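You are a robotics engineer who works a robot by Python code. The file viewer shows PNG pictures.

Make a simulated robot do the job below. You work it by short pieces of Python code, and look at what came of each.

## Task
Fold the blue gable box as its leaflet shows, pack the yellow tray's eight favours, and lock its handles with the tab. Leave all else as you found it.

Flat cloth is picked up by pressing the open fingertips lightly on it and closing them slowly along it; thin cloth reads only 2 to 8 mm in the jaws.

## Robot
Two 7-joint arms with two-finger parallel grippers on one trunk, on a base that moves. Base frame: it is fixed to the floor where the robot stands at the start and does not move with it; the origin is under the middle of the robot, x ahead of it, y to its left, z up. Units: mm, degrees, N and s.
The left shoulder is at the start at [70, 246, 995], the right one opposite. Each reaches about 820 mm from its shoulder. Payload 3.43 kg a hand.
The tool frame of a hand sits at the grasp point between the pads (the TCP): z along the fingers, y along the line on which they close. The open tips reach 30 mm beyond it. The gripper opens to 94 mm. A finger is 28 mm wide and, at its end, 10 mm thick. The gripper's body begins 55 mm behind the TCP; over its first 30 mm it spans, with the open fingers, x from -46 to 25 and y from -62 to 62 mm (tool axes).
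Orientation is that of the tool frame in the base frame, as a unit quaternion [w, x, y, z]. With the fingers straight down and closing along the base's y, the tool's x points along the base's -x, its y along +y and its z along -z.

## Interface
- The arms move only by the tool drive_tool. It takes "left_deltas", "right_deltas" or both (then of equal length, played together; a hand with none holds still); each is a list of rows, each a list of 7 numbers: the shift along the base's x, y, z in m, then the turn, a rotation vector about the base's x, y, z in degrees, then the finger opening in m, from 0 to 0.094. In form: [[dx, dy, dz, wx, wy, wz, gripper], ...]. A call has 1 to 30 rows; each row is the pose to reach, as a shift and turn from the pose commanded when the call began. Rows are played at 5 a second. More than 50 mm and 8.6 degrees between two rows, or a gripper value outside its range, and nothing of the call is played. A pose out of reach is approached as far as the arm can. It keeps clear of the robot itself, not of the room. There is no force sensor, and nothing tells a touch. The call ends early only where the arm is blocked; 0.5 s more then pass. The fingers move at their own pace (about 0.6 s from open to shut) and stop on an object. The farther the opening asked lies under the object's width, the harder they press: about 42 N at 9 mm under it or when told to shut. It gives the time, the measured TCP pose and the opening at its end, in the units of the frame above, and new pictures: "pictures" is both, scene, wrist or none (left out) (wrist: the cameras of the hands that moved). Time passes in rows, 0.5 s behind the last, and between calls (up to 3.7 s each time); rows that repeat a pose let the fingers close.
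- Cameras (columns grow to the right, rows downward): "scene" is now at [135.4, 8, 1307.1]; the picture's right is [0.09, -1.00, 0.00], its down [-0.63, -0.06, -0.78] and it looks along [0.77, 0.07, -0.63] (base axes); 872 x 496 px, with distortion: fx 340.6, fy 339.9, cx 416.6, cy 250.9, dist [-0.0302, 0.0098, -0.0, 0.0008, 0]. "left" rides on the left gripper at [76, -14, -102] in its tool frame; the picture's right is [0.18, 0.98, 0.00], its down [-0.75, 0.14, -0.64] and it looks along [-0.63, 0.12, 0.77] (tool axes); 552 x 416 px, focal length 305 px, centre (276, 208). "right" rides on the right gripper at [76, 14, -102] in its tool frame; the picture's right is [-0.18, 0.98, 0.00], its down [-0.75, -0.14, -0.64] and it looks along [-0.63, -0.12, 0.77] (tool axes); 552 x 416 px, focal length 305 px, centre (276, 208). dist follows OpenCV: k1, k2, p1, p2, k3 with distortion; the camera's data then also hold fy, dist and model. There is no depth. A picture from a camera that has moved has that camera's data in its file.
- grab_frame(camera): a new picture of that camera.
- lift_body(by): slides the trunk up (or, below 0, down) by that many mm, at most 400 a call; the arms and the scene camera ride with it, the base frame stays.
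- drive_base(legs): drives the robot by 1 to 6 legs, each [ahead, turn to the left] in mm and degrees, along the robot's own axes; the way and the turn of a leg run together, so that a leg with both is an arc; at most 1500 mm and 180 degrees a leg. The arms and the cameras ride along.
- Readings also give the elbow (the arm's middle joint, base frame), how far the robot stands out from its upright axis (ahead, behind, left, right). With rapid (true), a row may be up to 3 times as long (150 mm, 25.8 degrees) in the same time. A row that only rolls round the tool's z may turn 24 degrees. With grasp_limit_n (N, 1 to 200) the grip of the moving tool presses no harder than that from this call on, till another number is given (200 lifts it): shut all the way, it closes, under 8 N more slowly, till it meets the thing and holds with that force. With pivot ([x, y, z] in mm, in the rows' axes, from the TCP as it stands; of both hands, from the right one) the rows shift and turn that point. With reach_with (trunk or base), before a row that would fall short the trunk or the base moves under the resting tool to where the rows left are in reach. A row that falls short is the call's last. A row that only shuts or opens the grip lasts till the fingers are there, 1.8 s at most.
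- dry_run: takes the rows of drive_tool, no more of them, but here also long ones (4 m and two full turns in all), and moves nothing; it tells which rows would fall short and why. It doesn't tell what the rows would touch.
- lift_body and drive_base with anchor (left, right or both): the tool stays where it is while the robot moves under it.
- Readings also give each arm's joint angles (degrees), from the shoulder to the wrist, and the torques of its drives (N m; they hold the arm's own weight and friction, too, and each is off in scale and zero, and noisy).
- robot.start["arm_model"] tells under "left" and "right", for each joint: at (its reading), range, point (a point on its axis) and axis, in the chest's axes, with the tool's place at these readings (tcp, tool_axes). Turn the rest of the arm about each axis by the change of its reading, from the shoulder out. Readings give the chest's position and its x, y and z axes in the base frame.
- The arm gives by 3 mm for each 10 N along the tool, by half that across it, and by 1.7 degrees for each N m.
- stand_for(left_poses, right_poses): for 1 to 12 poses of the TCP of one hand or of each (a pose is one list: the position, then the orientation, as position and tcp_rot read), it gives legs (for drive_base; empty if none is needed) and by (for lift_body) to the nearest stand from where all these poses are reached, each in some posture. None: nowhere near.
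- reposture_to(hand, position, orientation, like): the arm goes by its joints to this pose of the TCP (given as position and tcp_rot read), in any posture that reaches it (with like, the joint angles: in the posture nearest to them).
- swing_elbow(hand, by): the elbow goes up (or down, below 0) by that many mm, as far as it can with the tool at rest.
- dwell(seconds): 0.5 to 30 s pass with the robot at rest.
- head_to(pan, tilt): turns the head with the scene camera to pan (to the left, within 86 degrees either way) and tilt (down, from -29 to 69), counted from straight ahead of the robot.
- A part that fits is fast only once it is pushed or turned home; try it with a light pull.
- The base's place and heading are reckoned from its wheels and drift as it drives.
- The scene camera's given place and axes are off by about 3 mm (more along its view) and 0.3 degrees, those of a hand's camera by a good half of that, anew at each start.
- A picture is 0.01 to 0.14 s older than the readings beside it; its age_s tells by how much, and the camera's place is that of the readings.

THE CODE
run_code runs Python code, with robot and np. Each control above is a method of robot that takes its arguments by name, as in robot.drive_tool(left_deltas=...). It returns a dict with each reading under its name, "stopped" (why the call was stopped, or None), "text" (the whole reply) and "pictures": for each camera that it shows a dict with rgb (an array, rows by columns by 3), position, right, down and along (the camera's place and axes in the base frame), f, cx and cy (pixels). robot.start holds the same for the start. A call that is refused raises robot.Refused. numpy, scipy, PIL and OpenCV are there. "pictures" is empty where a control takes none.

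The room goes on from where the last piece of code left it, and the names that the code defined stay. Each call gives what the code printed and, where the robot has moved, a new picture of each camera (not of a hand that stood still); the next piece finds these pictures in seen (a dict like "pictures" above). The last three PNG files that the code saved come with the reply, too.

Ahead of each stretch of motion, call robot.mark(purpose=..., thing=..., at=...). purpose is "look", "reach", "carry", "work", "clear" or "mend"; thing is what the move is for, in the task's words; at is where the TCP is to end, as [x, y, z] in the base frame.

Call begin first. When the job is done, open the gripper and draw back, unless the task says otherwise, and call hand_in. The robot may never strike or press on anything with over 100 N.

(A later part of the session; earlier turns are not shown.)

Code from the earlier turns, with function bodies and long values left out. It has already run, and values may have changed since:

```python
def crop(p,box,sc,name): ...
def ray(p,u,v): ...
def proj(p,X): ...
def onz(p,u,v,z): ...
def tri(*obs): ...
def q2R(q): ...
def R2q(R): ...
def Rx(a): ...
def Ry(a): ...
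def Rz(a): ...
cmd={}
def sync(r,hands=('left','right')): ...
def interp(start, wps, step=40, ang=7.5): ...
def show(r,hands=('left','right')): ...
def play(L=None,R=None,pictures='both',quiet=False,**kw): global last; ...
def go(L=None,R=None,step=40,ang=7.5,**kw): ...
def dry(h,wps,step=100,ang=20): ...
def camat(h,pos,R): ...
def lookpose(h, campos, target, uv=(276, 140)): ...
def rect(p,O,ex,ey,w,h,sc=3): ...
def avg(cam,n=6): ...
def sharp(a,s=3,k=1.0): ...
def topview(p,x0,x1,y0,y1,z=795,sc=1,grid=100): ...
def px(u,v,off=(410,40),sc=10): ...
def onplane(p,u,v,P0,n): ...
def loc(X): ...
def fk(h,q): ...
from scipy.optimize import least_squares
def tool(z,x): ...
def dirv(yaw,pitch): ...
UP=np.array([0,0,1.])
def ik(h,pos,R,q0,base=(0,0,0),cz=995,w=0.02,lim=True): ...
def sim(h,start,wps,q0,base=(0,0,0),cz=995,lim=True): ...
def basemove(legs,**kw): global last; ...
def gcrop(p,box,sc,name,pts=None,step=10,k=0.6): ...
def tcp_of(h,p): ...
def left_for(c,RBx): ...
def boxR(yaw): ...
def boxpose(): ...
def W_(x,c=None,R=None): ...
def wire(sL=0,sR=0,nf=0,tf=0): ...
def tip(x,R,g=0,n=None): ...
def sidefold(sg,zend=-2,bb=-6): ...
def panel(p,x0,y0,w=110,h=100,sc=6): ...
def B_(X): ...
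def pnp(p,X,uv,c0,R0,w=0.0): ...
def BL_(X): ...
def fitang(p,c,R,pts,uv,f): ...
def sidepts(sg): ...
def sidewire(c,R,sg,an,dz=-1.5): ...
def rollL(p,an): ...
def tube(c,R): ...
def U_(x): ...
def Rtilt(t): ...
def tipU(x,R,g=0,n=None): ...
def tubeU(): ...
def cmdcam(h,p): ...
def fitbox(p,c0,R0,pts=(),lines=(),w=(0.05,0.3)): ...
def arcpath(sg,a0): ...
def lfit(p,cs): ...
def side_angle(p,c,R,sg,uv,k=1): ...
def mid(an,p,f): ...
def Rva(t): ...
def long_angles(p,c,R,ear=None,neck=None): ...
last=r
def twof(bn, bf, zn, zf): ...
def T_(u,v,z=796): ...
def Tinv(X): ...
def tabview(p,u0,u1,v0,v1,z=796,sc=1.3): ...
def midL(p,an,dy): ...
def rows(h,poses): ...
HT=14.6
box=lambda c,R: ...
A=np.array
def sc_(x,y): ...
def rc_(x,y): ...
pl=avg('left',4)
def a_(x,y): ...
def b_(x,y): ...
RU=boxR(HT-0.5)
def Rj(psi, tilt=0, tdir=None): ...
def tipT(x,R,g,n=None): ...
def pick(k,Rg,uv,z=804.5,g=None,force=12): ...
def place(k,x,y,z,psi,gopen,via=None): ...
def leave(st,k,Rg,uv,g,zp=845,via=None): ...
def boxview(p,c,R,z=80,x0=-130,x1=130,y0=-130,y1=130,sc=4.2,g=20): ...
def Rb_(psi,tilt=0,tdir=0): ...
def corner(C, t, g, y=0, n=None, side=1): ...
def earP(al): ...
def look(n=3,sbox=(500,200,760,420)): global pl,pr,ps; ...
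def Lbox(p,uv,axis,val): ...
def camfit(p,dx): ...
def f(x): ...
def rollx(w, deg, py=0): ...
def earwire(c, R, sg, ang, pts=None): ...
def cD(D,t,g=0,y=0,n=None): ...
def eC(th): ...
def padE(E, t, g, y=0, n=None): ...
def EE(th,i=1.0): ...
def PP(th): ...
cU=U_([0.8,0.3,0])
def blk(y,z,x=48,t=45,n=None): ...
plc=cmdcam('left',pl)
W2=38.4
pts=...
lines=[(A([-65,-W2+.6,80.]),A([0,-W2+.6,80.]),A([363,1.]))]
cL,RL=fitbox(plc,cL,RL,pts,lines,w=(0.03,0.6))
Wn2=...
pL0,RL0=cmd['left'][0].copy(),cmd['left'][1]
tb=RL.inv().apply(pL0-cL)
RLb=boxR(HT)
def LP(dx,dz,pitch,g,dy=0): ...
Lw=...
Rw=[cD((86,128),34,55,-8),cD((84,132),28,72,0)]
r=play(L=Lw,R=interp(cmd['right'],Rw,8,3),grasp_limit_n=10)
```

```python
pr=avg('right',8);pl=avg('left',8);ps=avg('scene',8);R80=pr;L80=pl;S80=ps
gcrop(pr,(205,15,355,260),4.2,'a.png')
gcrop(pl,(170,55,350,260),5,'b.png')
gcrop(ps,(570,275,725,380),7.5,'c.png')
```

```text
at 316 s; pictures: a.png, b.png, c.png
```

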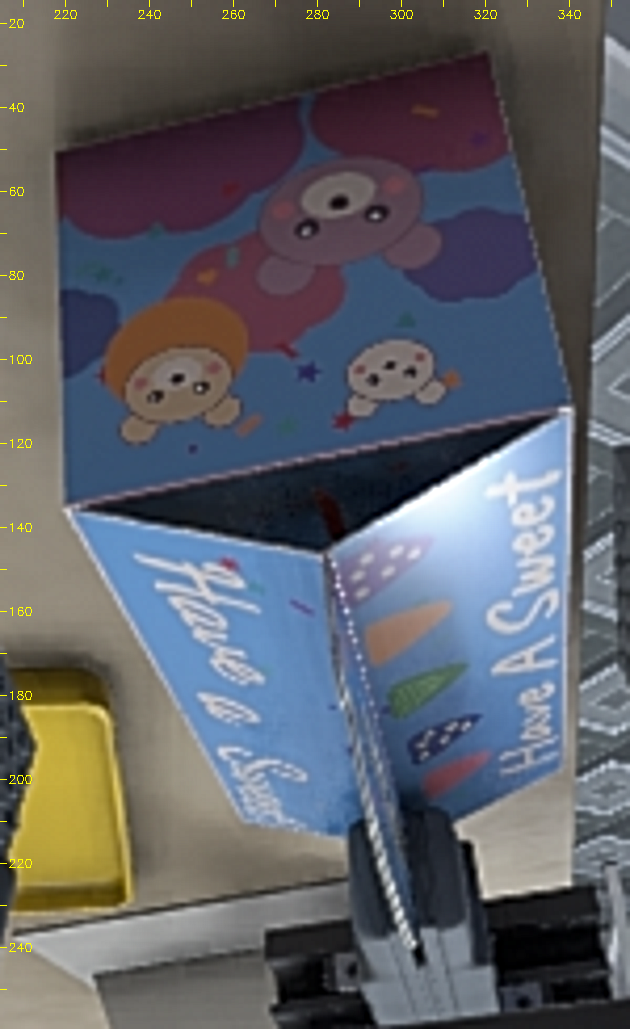

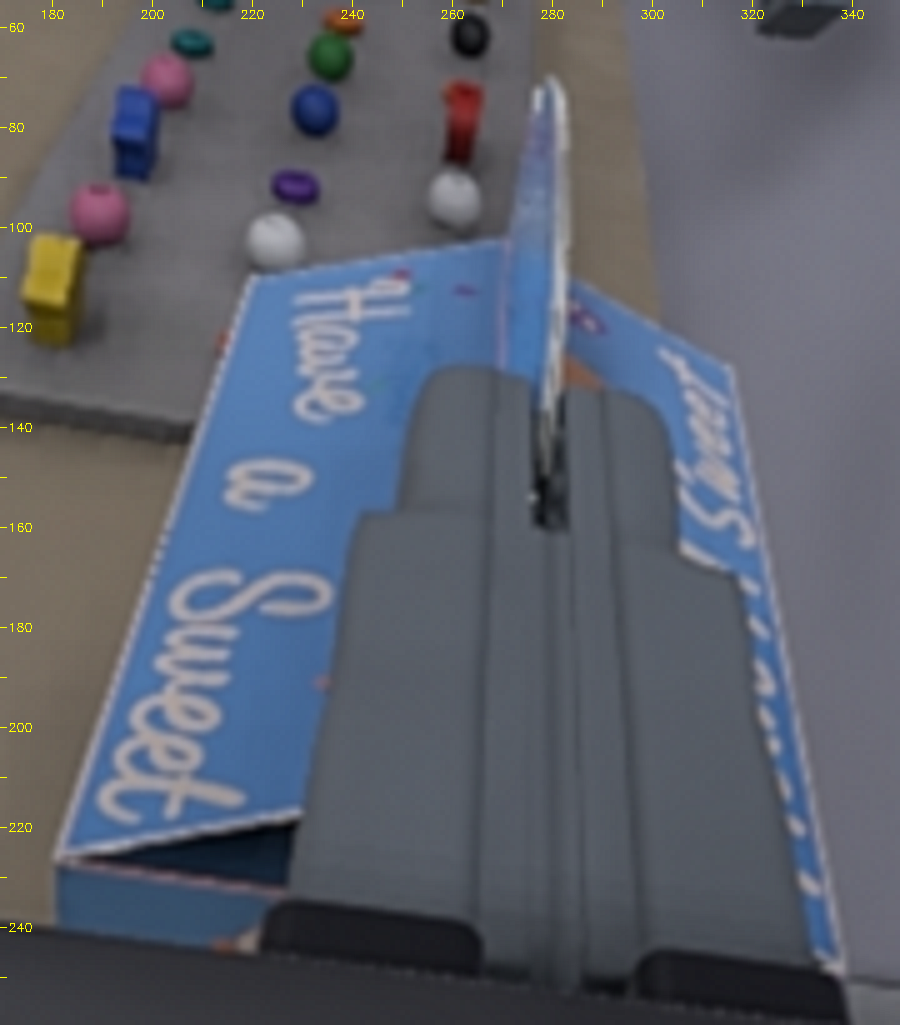

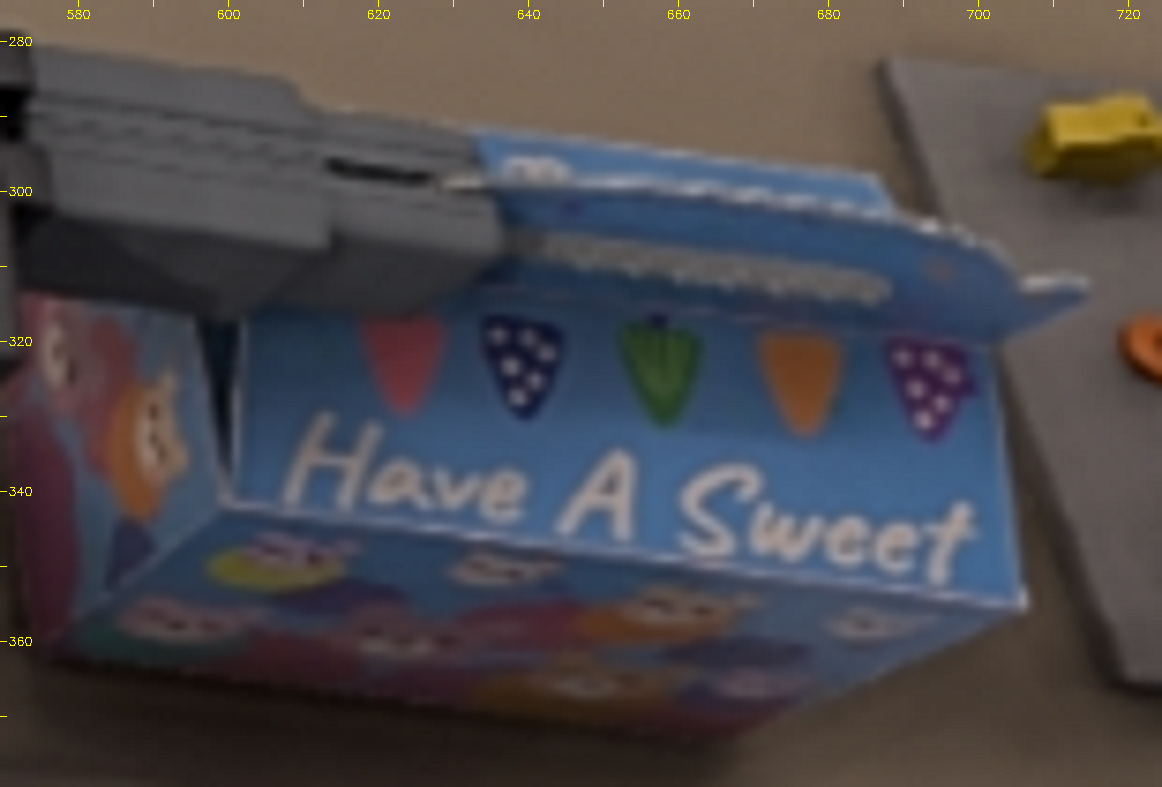

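```python
prc=cmdcam('right',R80);plc=cmdcam('left',L80)
def ra(x,y): return (205+x/4.2-.5,15+y/4.2-.5)
def lb(x,y): return (170+x/5-.5,55+y/5-.5)
def f(x):
    pR=camfit(prc,x[0:6]);pL=camfit(plc,x[6:12]);hl,hw,H,zr,xr,yr=x[12:18];o=[]
    def pt(p,X,uv,k=1): o.extend(k*(proj(p,U_(X))[0]-uv))
    pt(pR,[hl,hw,0],ra(56,151));pt(pR,[hl,-hw,0],ra(489,52));pt(pR,[hl,hw,H],ra(65,508));pt(pR,[hl,-hw,H],ra(574,407));pt(pR,[-hl,hw,H],ra(243,822));pt(pR,[-hl,-hw,H],ra(563,768));pt(pR,[xr,yr,zr],ra(326,553))
    pt(pL,[hl,hw,H],lb(249,278));pt(pL,[hl,-hw,H],lb(733,366));pt(pL,[-hl,hw,H],lb(54,858));pt(pL,[-hl,-hw,H],lb(844,972));pt(pL,[xr,yr+1.2,zr+.5],lb(507,241))
    return np.r_[o,x[0:3]/3,x[3:6]/.4,x[6:9]/6,x[9:12]/.8,(hl-65)/.7,(xr-(hl-3.5))/.7]
o=least_squares(f,np.r_[np.zeros(12),65,39,80,99,61,0]);print(np.round(o.x,2));print(np.round(o.fun,1))
pRf=camfit(prc,o.x[0:6]);pLf=camfit(plc,o.x[6:12])
def B_(X): return RU.inv().apply(A(X)-cU)
def Bray(p,uv,axis,val):
    o_,d=ray(p,*uv);o_=B_(o_);d=RU.inv().apply(d);return np.round(o_+d*(val-o_[axis])/d[axis],1)
print('left tip top corner',Bray(pLf,lb(530,374),1,1.5),'lower corner (right cam)',Bray(pRf,ra(405,805),0,-40))
for nm,p_ in(('R',pRf),('L',pLf)):
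    h='right' if nm=='R' else 'left'
    t_,R_=tcp_of(h,p_);print(nm,'tip by cam',np.round(B_(t_+30*R_.apply([0,0,1])),1),'cmd',np.round(B_(cmd[h][0]+30*cmd[h][1].apply([0,0,1])),1))
print('right fingertip D corners by left cam',Bray(pLf,(233.5,36),1,36.7),Bray(pLf,(322,55),1,-36.7))
gcrop(L80,(200,0,370,80),7,'a.png',pts=[cmd['right'][0]+cmd['right'][1].apply([[13.4,s*36.7,0],[13.4,s*36.7,30],[-13.4,s*36.7,30],[-13.4,s*36.7,0]]) for s in(-1,1)][:0])
```

```text
[ 0.38 -0.27 -0.06 -0.86  0.34 -0.5  -1.5   3.23 -9.53 -0.62  0.23 -0.39 65.21 39.82 79.2  93.71 61.76 -0.07]
[-0.3 -0.3  1.1 -0.2 -0.3  0.1  0.1  1.2 -0.5 -1.3 -0.5 -0.3  0.1  0.   0.7 -0.4  0.  -0.2 -0.   0.8 -0.4 -0.3 -0.1  0.   0.1 -0.1 -0.  -2.1  0.9 -1.3 -0.2
  0.5 -1.6 -0.8  0.3 -0.5  0.3  0.1]
left tip top corner [-32.1   1.5 121.7] lower corner (right cam) [-40.   -2.2  93.6]
R tip by cam [ 97.4   0.7 123.8] cmd [ 95.9   0.  125.7]
L tip by cam [-38.8  -2.3 109.3] cmd [-36.   -0.2 117.5]
right fingertip D corners by left cam [ 91.3  36.7 127.4] [111.5 -36.7 122.4]
at 316 s; pictures: a.png
```

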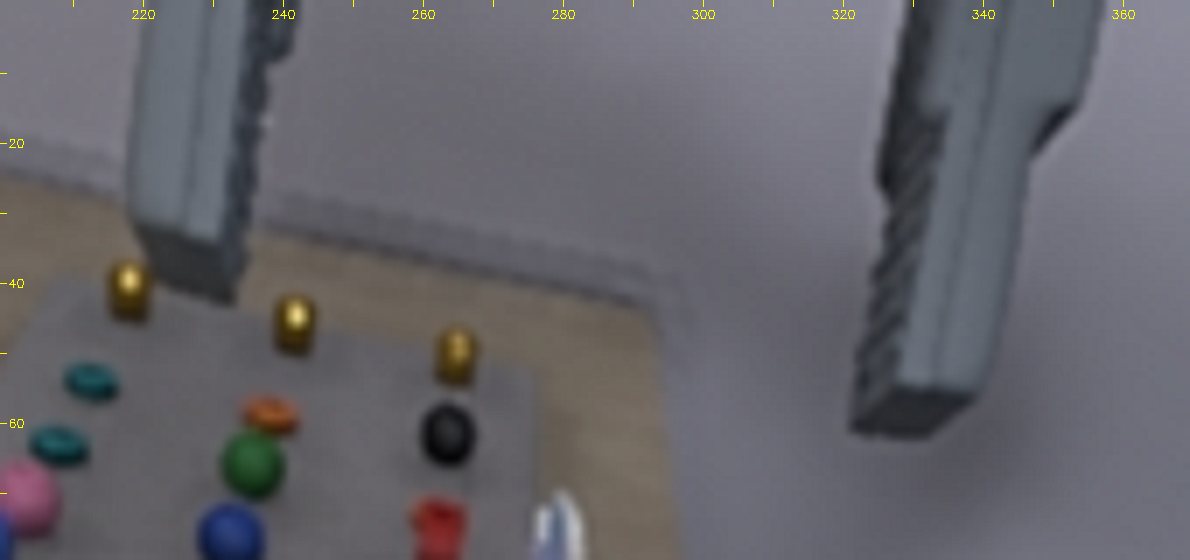

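```python
def two(z,roll,py,x=15,y=0,g=72): return rollx(tipU([x,y,z],Rb_(90),g),roll,py)
Rw=[tipU([60,0,116],Rb_(90,16,0),72),two(98,4,-36.7,x=22),two(86,8,-36.7)]
robot.mark(purpose='reach',thing='blue gable box (roof creases)',at=list(map(float,Rw[-1][0])))
PR=interp(cmd['right'],Rw,25,7)
print(robot.dry_run(right_deltas=rows('right',PR))['text'])
r=play(L=[tuple(cmd['left'])],R=PR,grasp_limit_n=40)
look()
```

```text
every row is in reach
left [727.1, -802.2, 915.5] w 1.0 z [0.25, -0.97, -0.06] x [0.01, -0.05, 1.0] J [132.6, -2.5, 46.4, 116.7, 132.9, -56.0, 19.5] elb [579.2, -413.2, 1177.4] err [-1.66 -1.21 -2.09]
right [746.0, -880.2, 921.1] w 71.8 z [0.13, 0.03, -0.99] x [0.24, -0.97, 0.0] J [131.9, 84.5, 72.7, 139.4, -32.8, -122.4, 8.3] elb [588.9, -1182.3, 1026.2] err [1.45 0.32 1.78]
t 317.6 stopped None chest [344.3, -696.1, 996.6] base [346.5, -695.8, 14.2]
right tip in box [15.2  0.9 92.9] cmd [15.  -0.4 91.1]
TQ R [8.3, -3.2, 5.19, -2.99, -0.14, 0.21, 0.02] L [10.47, 7.5, 3.45, -2.82, 0.19, -1.01, 0.09] wL 1.0
at 318 s; pictures: scene, right, a.png, b.png, c.png
```

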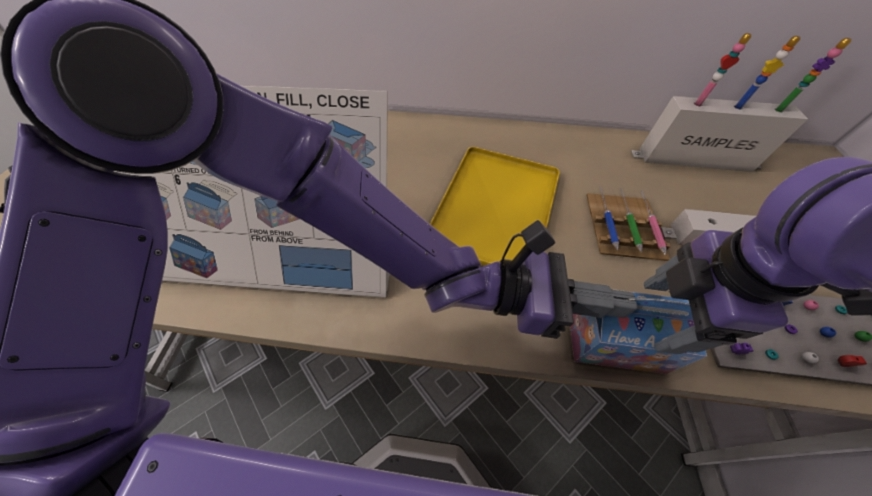

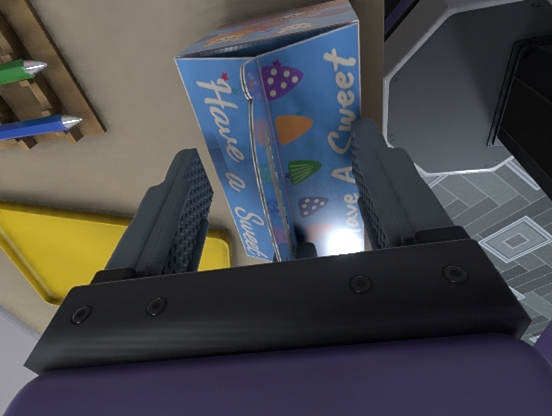

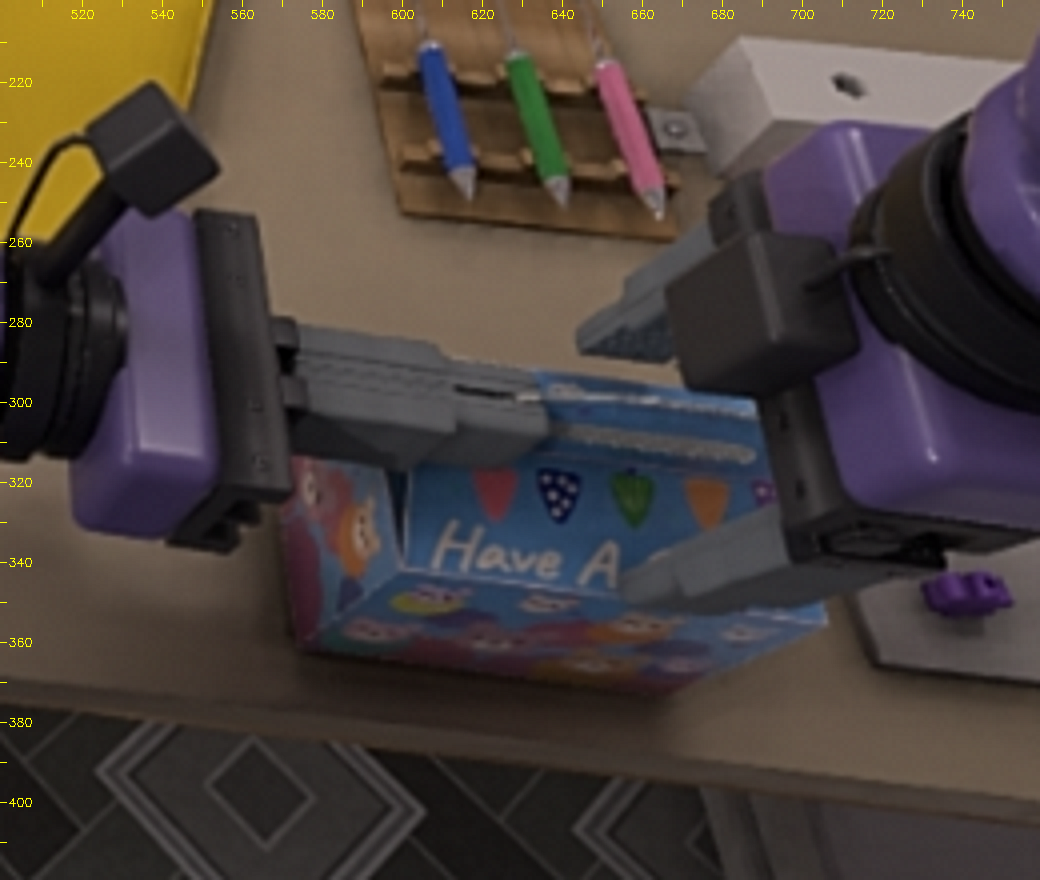

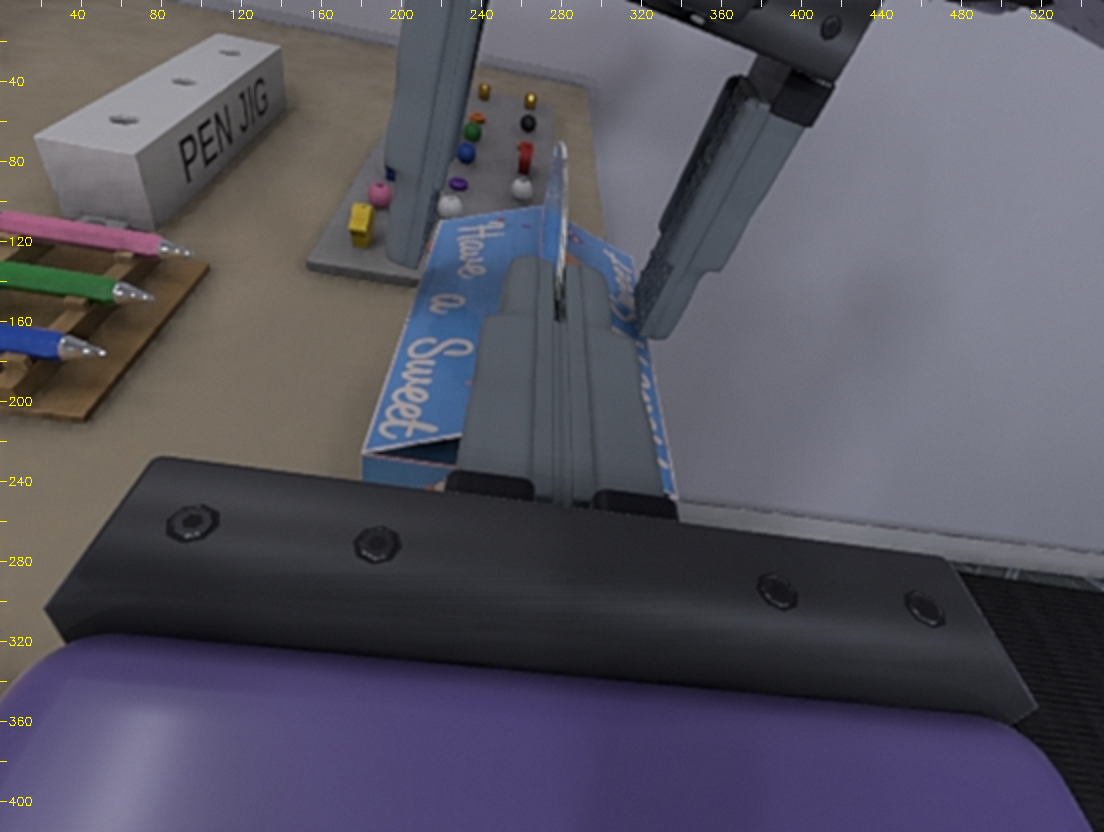

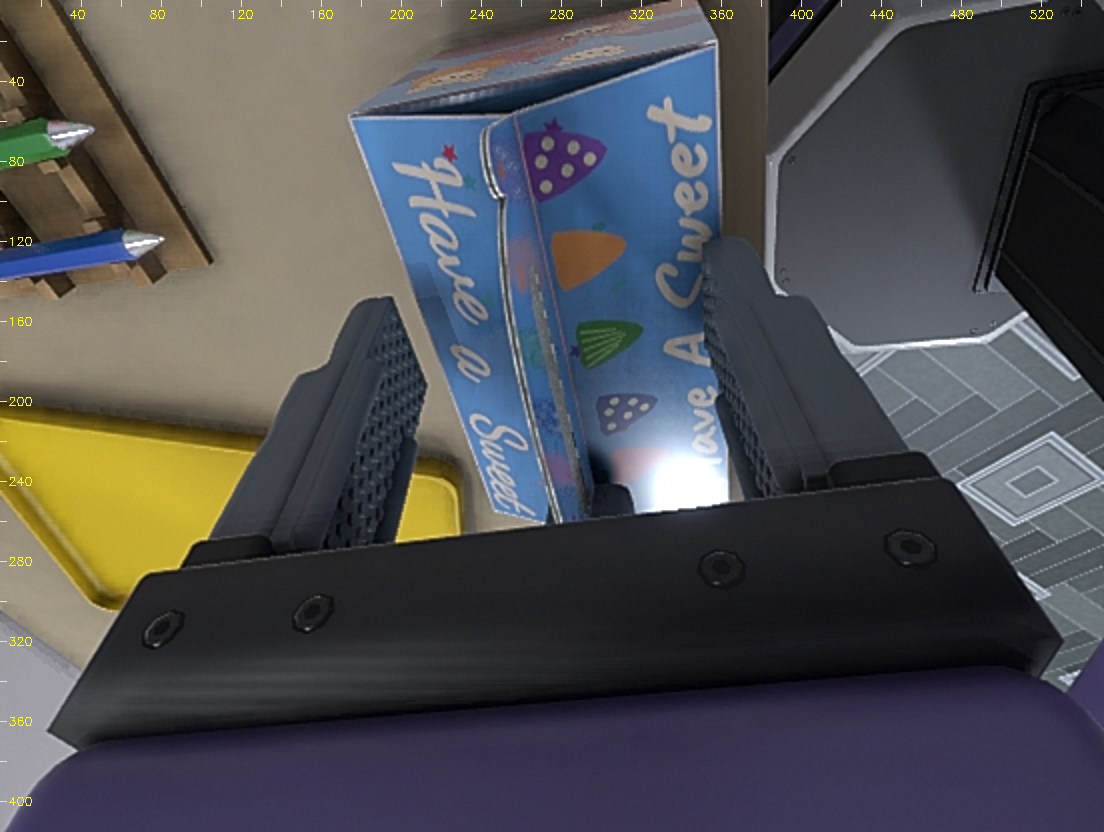

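```python
print('near D',Bray(pLf,(322.5,167),0,2),'far D',Bray(pLf,(208,132),0,2))
gcrop(pl,(185,90,365,190),6.5,'d.png')
nd=Bray(pLf,(322.5,167),0,2)
assert -39<nd[1]<-33
robot.mark(purpose='work',thing='blue gable box (crease of back roof)',at=list(map(float,two(70,8,-36.7)[0])))
dy=-37-nd[1];print(dy)
r=play(R=[two(79,8,-36.7,y=dy),two(74,8,-36.7,y=dy)]+[two(70,8,-36.7,y=dy)]*6)
look()
```

```text
near D [  2.  -37.5  83. ] far D [ 2.  38.9 94.1]
0.5
right [744.7, -877.6, 915.8] w 71.2 z [0.11, 0.03, -0.99] x [0.24, -0.97, -0.0] J [131.1, 84.6, 71.9, 139.1, -33.4, -121.6, 7.6] elb [591.6, -1179.6, 1025.8] err [-0.34  2.8  12.48]
t 319.3 stopped None chest [343.1, -695.1, 995.3] base [346.5, -695.8, 14.2]
right tip in box [12.1 -0.3 87.5] cmd [15.   0.1 75.1]
TQ R [2.07, -3.65, 0.77, 0.24, -0.59, -0.05, -0.01] L [13.68, 12.15, 4.68, -4.99, 0.63, -1.8, 0.09] wL 1.0
at 319 s; pictures: scene, right, a.png, b.png, c.png
```

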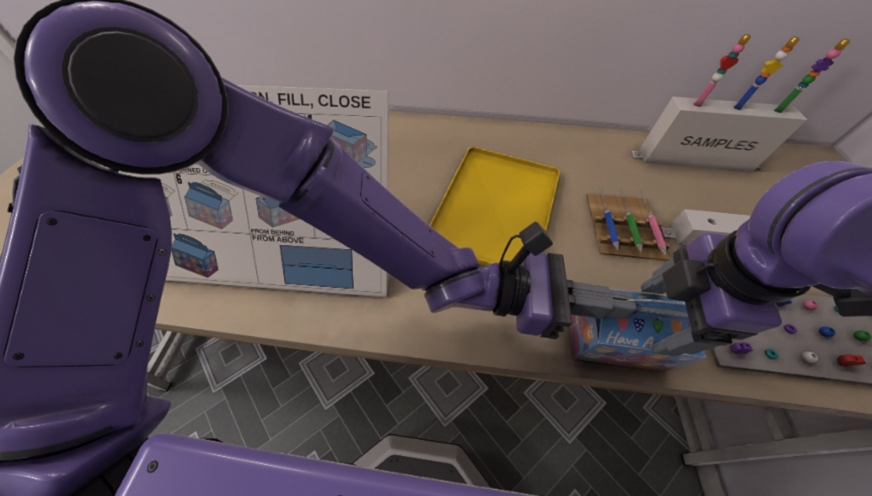

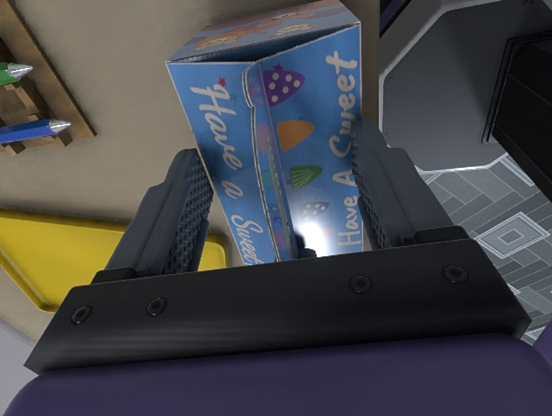

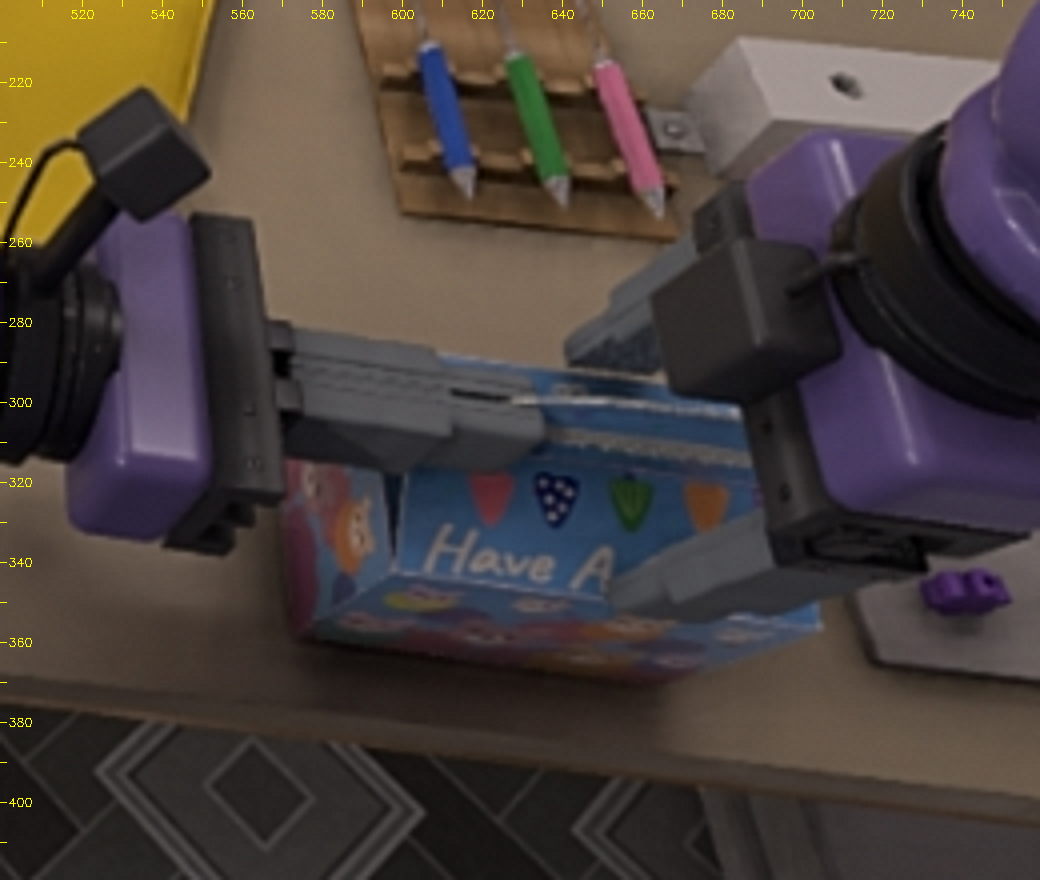

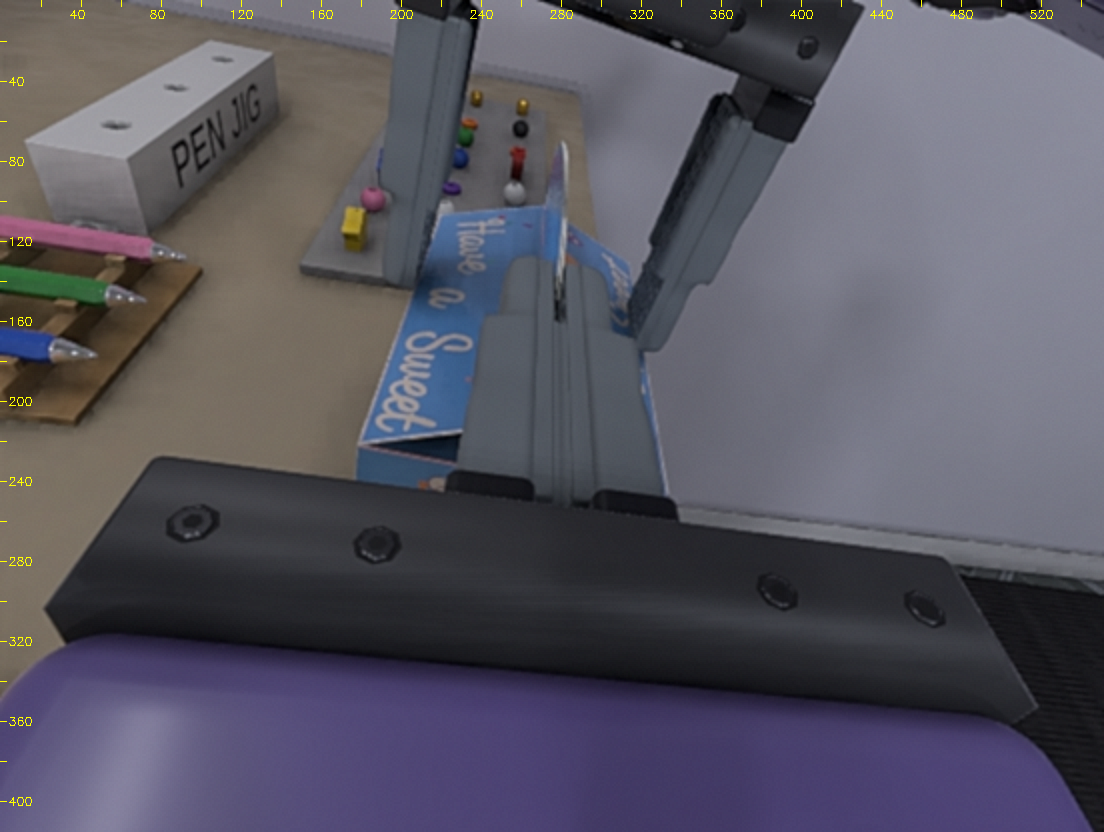

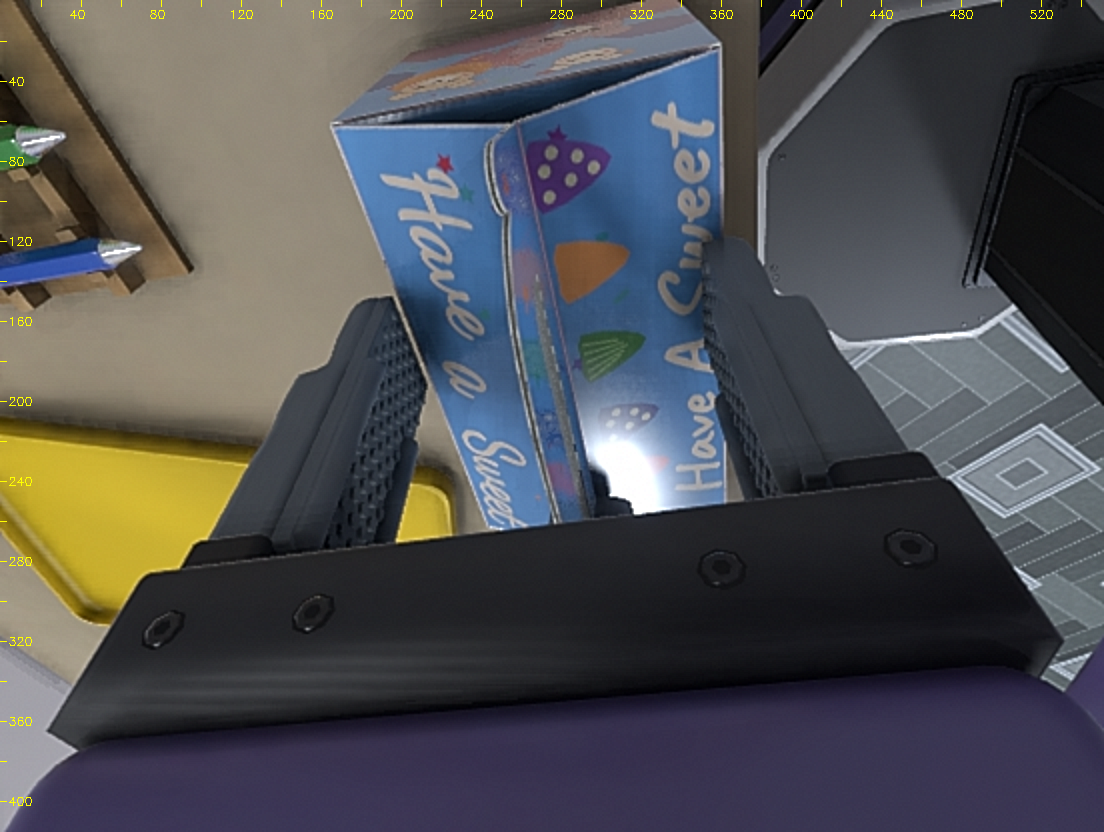

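```python
robot.mark(purpose='work',thing='blue gable box (roof creases)',at=list(map(float,two(88,0,0)[0])))
r=play(R=[two(78,8,-36.7,y=dy),two(86,6,-36.7,y=dy),two(90,0,0,y=0.5)])
look(6)
gcrop(ps,(560,275,725,385),7,'a.png')
```

```text
right [749.3, -879.4, 922.3] w 71.8 z [-0.01, -0.0, -1.0] x [0.24, -0.97, -0.0] J [131.7, 80.0, 70.6, 133.6, -25.2, -126.1, 9.5] elb [605.6, -1171.4, 1041.6] err [-0.13 -0.1   3.8 ]
t 320.5 stopped None chest [344.9, -696.1, 995.1] base [346.5, -695.8, 14.2]
right tip in box [15.   0.2 93.8] cmd [15.   0.5 90. ]
TQ R [10.26, -3.84, 5.34, -3.1, 0.02, 0.13, 0.1] L [10.29, 6.72, 3.54, -2.61, 0.25, -0.95, 0.04] wL 1.0
at 321 s; pictures: scene, right, b.png, c.png, a.png
```

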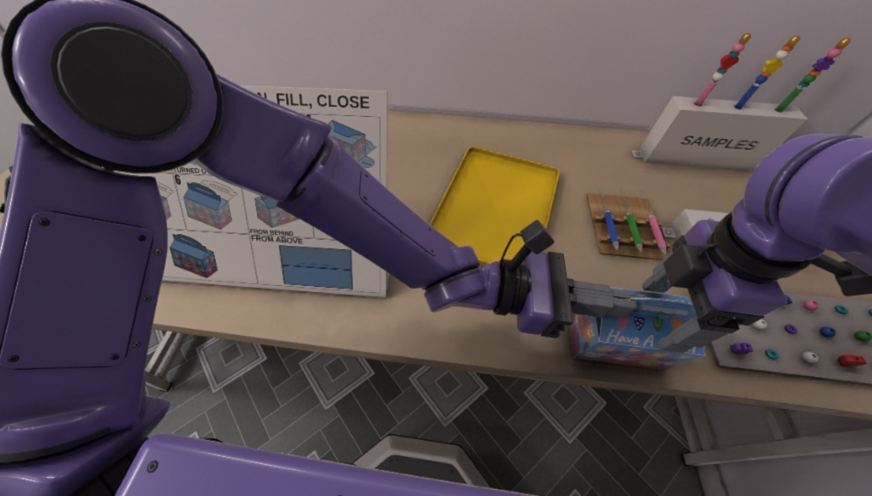

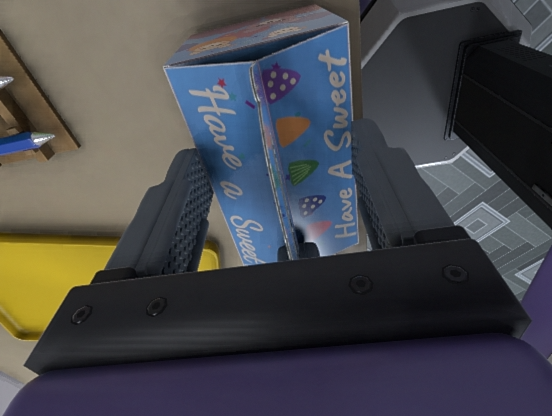

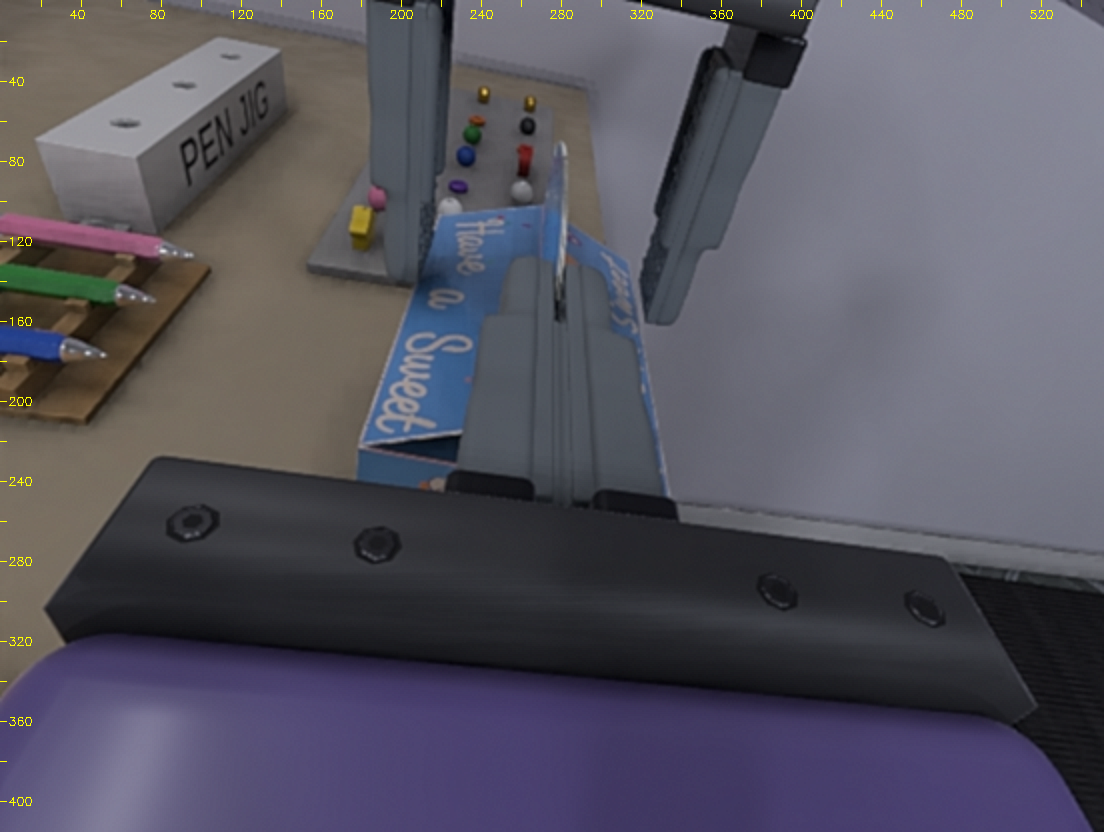

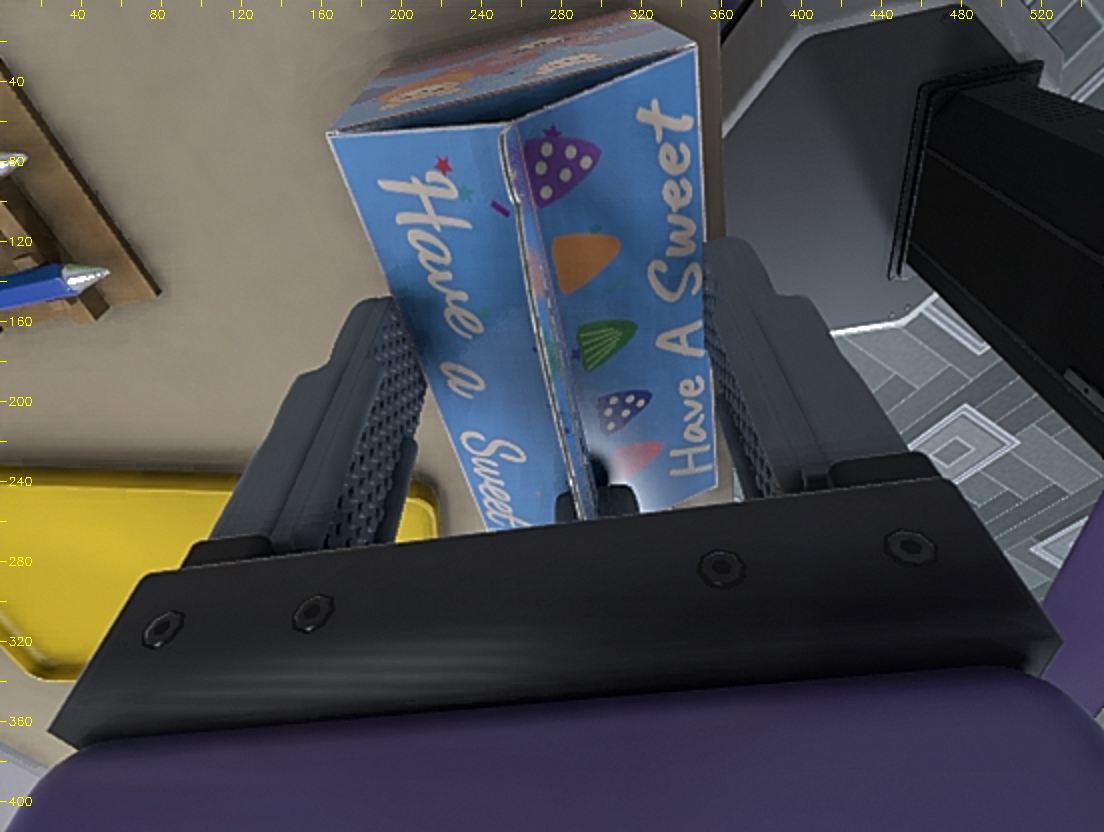

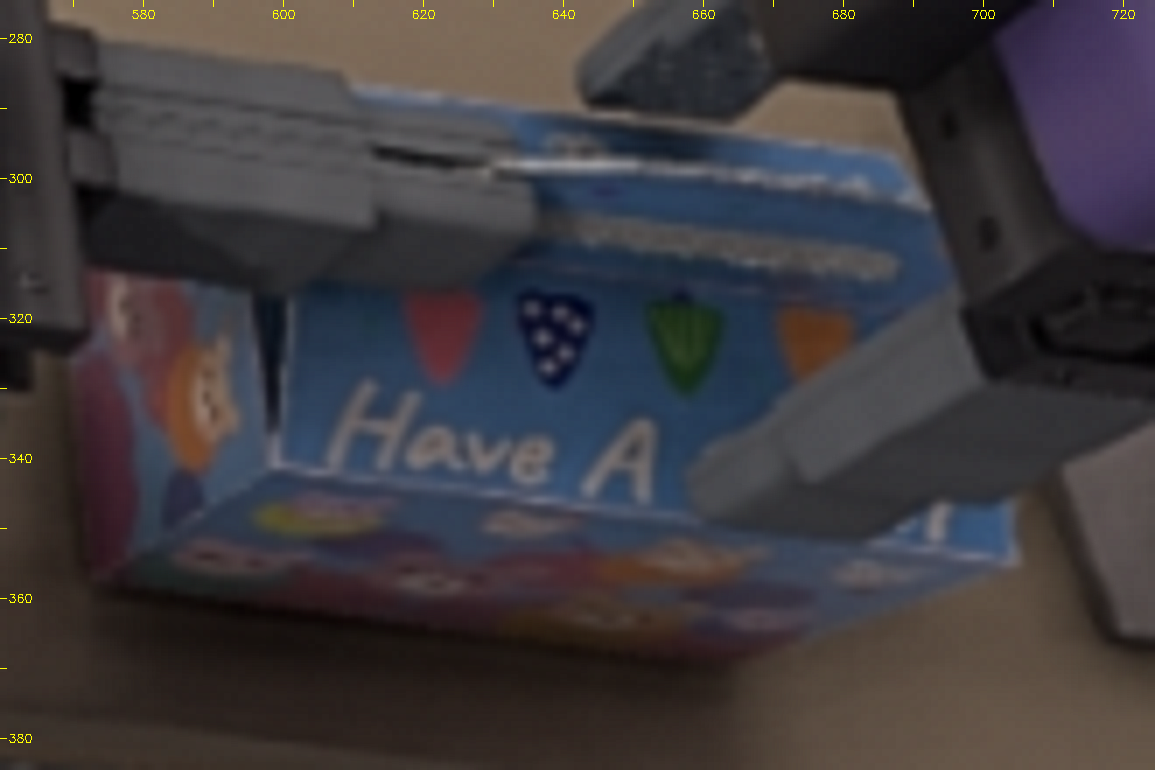

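```python
gcrop(pr,(155,0,365,265),4.2,'a.png');gcrop(pl,(170,55,350,260),5,'b.png')
print(np.round(B_(tcp_of('right',pr)[0]),1),np.round(B_(cmd['right'][0]),1))
```

```text
[ 15.1   0.7 125. ] [ 15.    0.5 120. ]
at 321 s; pictures: a.png, b.png
```

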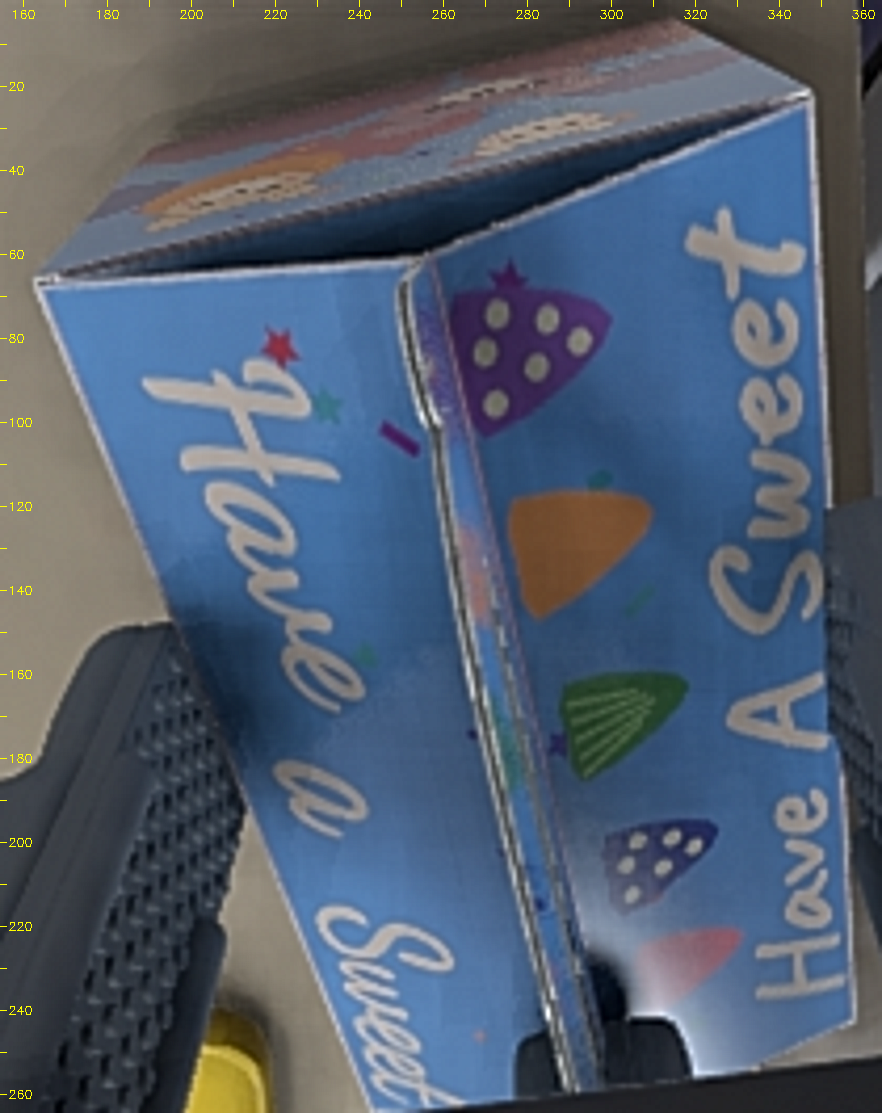

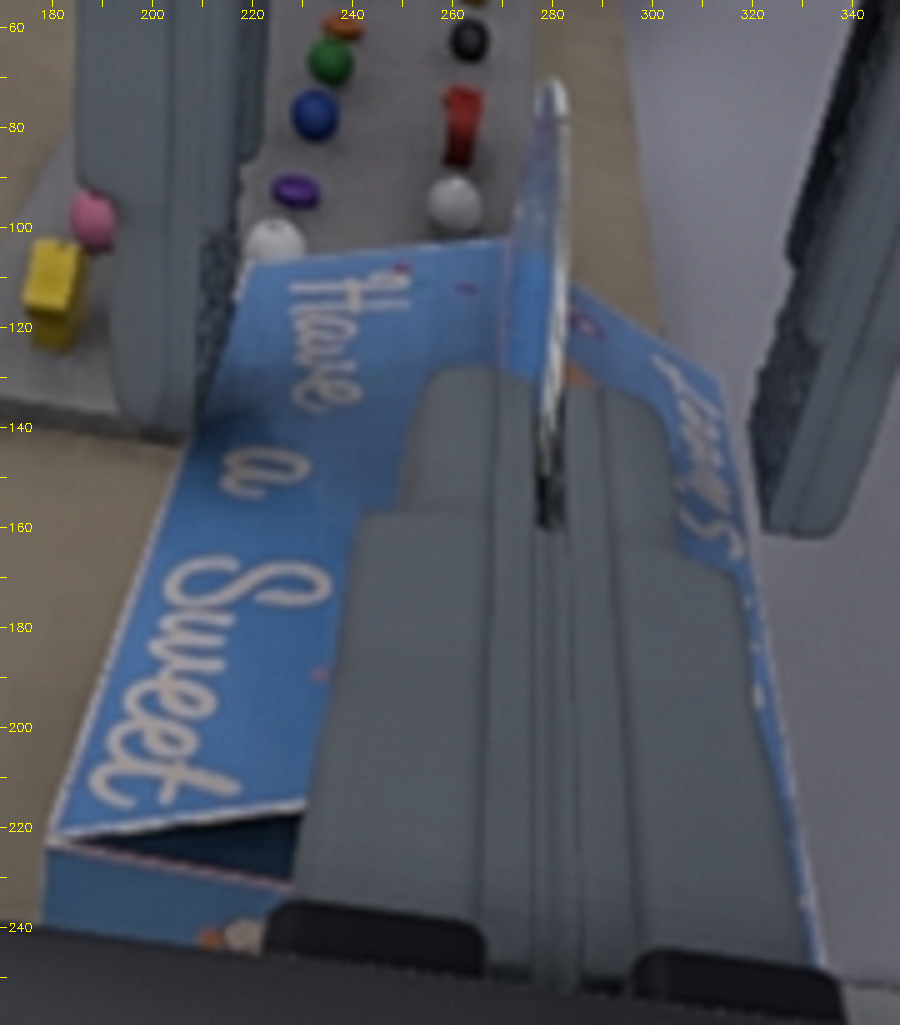

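```python
hl,hw,HH,zr=65.2,39.8,79.2,93.7
def ra2(x,y): return A([155+x/4.2-.5,y/4.2-.5])
ptsR=[(A([hl,hw,HH]),ra2(36,281)),(A([hl,-hw,HH]),ra2(812,92)),(A([-hl,-hw,HH]),ra2(857,1020)),(A([61.7,0,zr]),ra2(421,256)),(A([hl,-hw,0]),ra2(682,17)),(A([hl,hw,0]),ra2(152,146))]
linesR=[(A([hl,hw,HH]),A([0,hw,HH]),ra2(370,1105))]
for nm,p_ in(('read',pr),('cmd',cmdcam('right',pr))):
    c1,R1=fitbox(p_,cU,RU,ptsR,linesR,w=(0.02,0.05))
    print(nm,'bottom corners',np.round([B_(c1+R1.apply([sx*hl,sy*hw,0])) for sx in(1,-1) for sy in(1,-1)],1).tolist(),'ridge',np.round(B_(c1+R1.apply([0,0,zr])),1))
ptsL=[(A([hl,hw,HH]),A(lb(248,264))),(A([hl,-hw,HH]),A(lb(719,381))),(A([-hl,hw,HH]),A(lb(48,836))),(A([61.7,1.2,zr+.5]),A(lb(507,241)))]
linesL=[(A([hl,-hw,HH]),A([0,-hw,HH]),A(lb(822,960)))]
c2,R2=fitbox(pLf,cU,RU,ptsL,linesL,w=(0.1,0.05))
print('left bottom corners',np.round([B_(c2+R2.apply([sx*hl,sy*hw,0])) for sx in(1,-1) for sy in(1,-1)],1).tolist())
# scene: before the gather (S62, on the table) against now
for nm,p_,uvs in(('gathered',S80,((599,341.5),(705.8,355.2),(576,362),(668.5,372.5))),):
    for uv,z in zip(uvs,(HH,HH,0,0)): print(nm,Bray(p_,uv,1,-hw))
```

```text
shift [-2.91  5.11  6.07] turn [3.48 1.03 0.39] res [-0.57 -0.53  0.01 -0.34 -0.16  0.22  0.45  0.74 -0.79 -0.12  0.88  0.08  0.23]
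read bottom corners [[62.0, 45.3, 7.3], [62.5, -34.1, 2.5], [-68.3, 44.4, 9.6], [-67.8, -35.1, 4.8]] ridge [-1.2 -0.6 99.6]
shift [-3.27  5.21  1.12] turn [3.7  1.14 0.95] res [-0.57 -0.53  0.   -0.34 -0.17  0.23  0.45  0.74 -0.8  -0.12  0.88  0.08  0.23]
cmd bottom corners [[61.3, 46.0, 2.4], [62.5, -33.4, -2.7], [-69.1, 43.8, 4.9], [-67.8, -35.6, -0.2]] ridge [-1.4 -0.8 94.6]
shift [ 0.14  6.05 -0.16] turn [3.73 0.43 0.09] res [ 0.03 -0.29  0.34 -0.21  0.02 -0.02 -0.37  0.52  0.02]
left bottom corners [[65.3, 45.9, 1.9], [65.4, -33.5, -3.2], [-65.1, 45.6, 2.9], [-65.0, -33.8, -2.3]]
gathered [-70.2 -39.8  82.8]
gathered [ 57.4 -39.8  82.5]
gathered [-68.9 -39.8   4.1]
gathered [ 55.3 -39.8  10.3]
at 321 s; pictures: none, as the robot has not moved
```

```python
look(1)
print(cmd)
print({k:v for k,v in last.items() if k not in('pictures','text')})
```

```text
right tip in box [15.   0.2 93.8] cmd [15.   0.5 90. ]
TQ R [10.26, -3.84, 5.34, -3.1, 0.02, 0.13, 0.1] L [10.29, 6.72, 3.54, -2.61, 0.25, -0.95, 0.04] wL 1.0
{'left': [array([ 728.76, -800.99,  917.59]), Rotation.from_matrix(array([[ 0.01, -0.97,  0.25],
                            [-0.05, -0.25, -0.97],
                            [ 1.  , -0.  , -0.05]])), 0], 'right': [array([ 749.43, -879.3 ,  918.5 ]), Rotation.from_matrix(array([[ 0.24, -0.97,  0.  ],
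                            [-0.97, -0.24,  0.  ],
                            [-0.  ,  0.  , -1.  ]])), 72]}
{'stopped': None, 'time_s': 320.5, 'left_position': [727.7, -801.9, 915.0], 'left_tcp_rot': [0.419, 0.574, -0.443, 0.546], 'left_width': 1.0, 'left_joint angles': [132.5, -2.3, 46.3, 116.7, 132.7, -56.2, 19.6], 'left_joint torques': [10.29, 6.72, 3.54, -2.61, 0.25, -0.95, 0.04], 'left_elbow': [580.1, -417.4, 1174.8], 'right_position': [749.3, -879.4, 922.3], 'right_tcp_rot': [0.002, 0.787, -0.617, -0.002], 'right_width': 71.8, 'right_joint angles': [131.7, 80.0, 70.6, 133.6, -25.2, -126.1, 9.5], 'right_joint torques': [10.26, -3.84, 5.34, -3.1, 0.02, 0.13, 0.1], 'right_elbow': [605.6, -1171.4, 1041.6], "right joints allow a turn about the tool's z of": [170.0, -180.0], 'trunk travel left (down, up)': [-575.0, 265.0], 'robot x, y, heading': [346.5, -695.8, 14.2], 'stands out': [403.0, 272.0, 311.0, 596.0], 'chest position': [344.9, -696.1, 995.1], 'chest axes': [[0.9688, 0.2478, 0.0002], [-0.2478, 0.9688, 0.0003], [-0.0001, -0.0003, 1.0]], 'head pan, tilt': [7.9, 54.0]}
at 321 s; pictures: a.png, b.png, c.png
```

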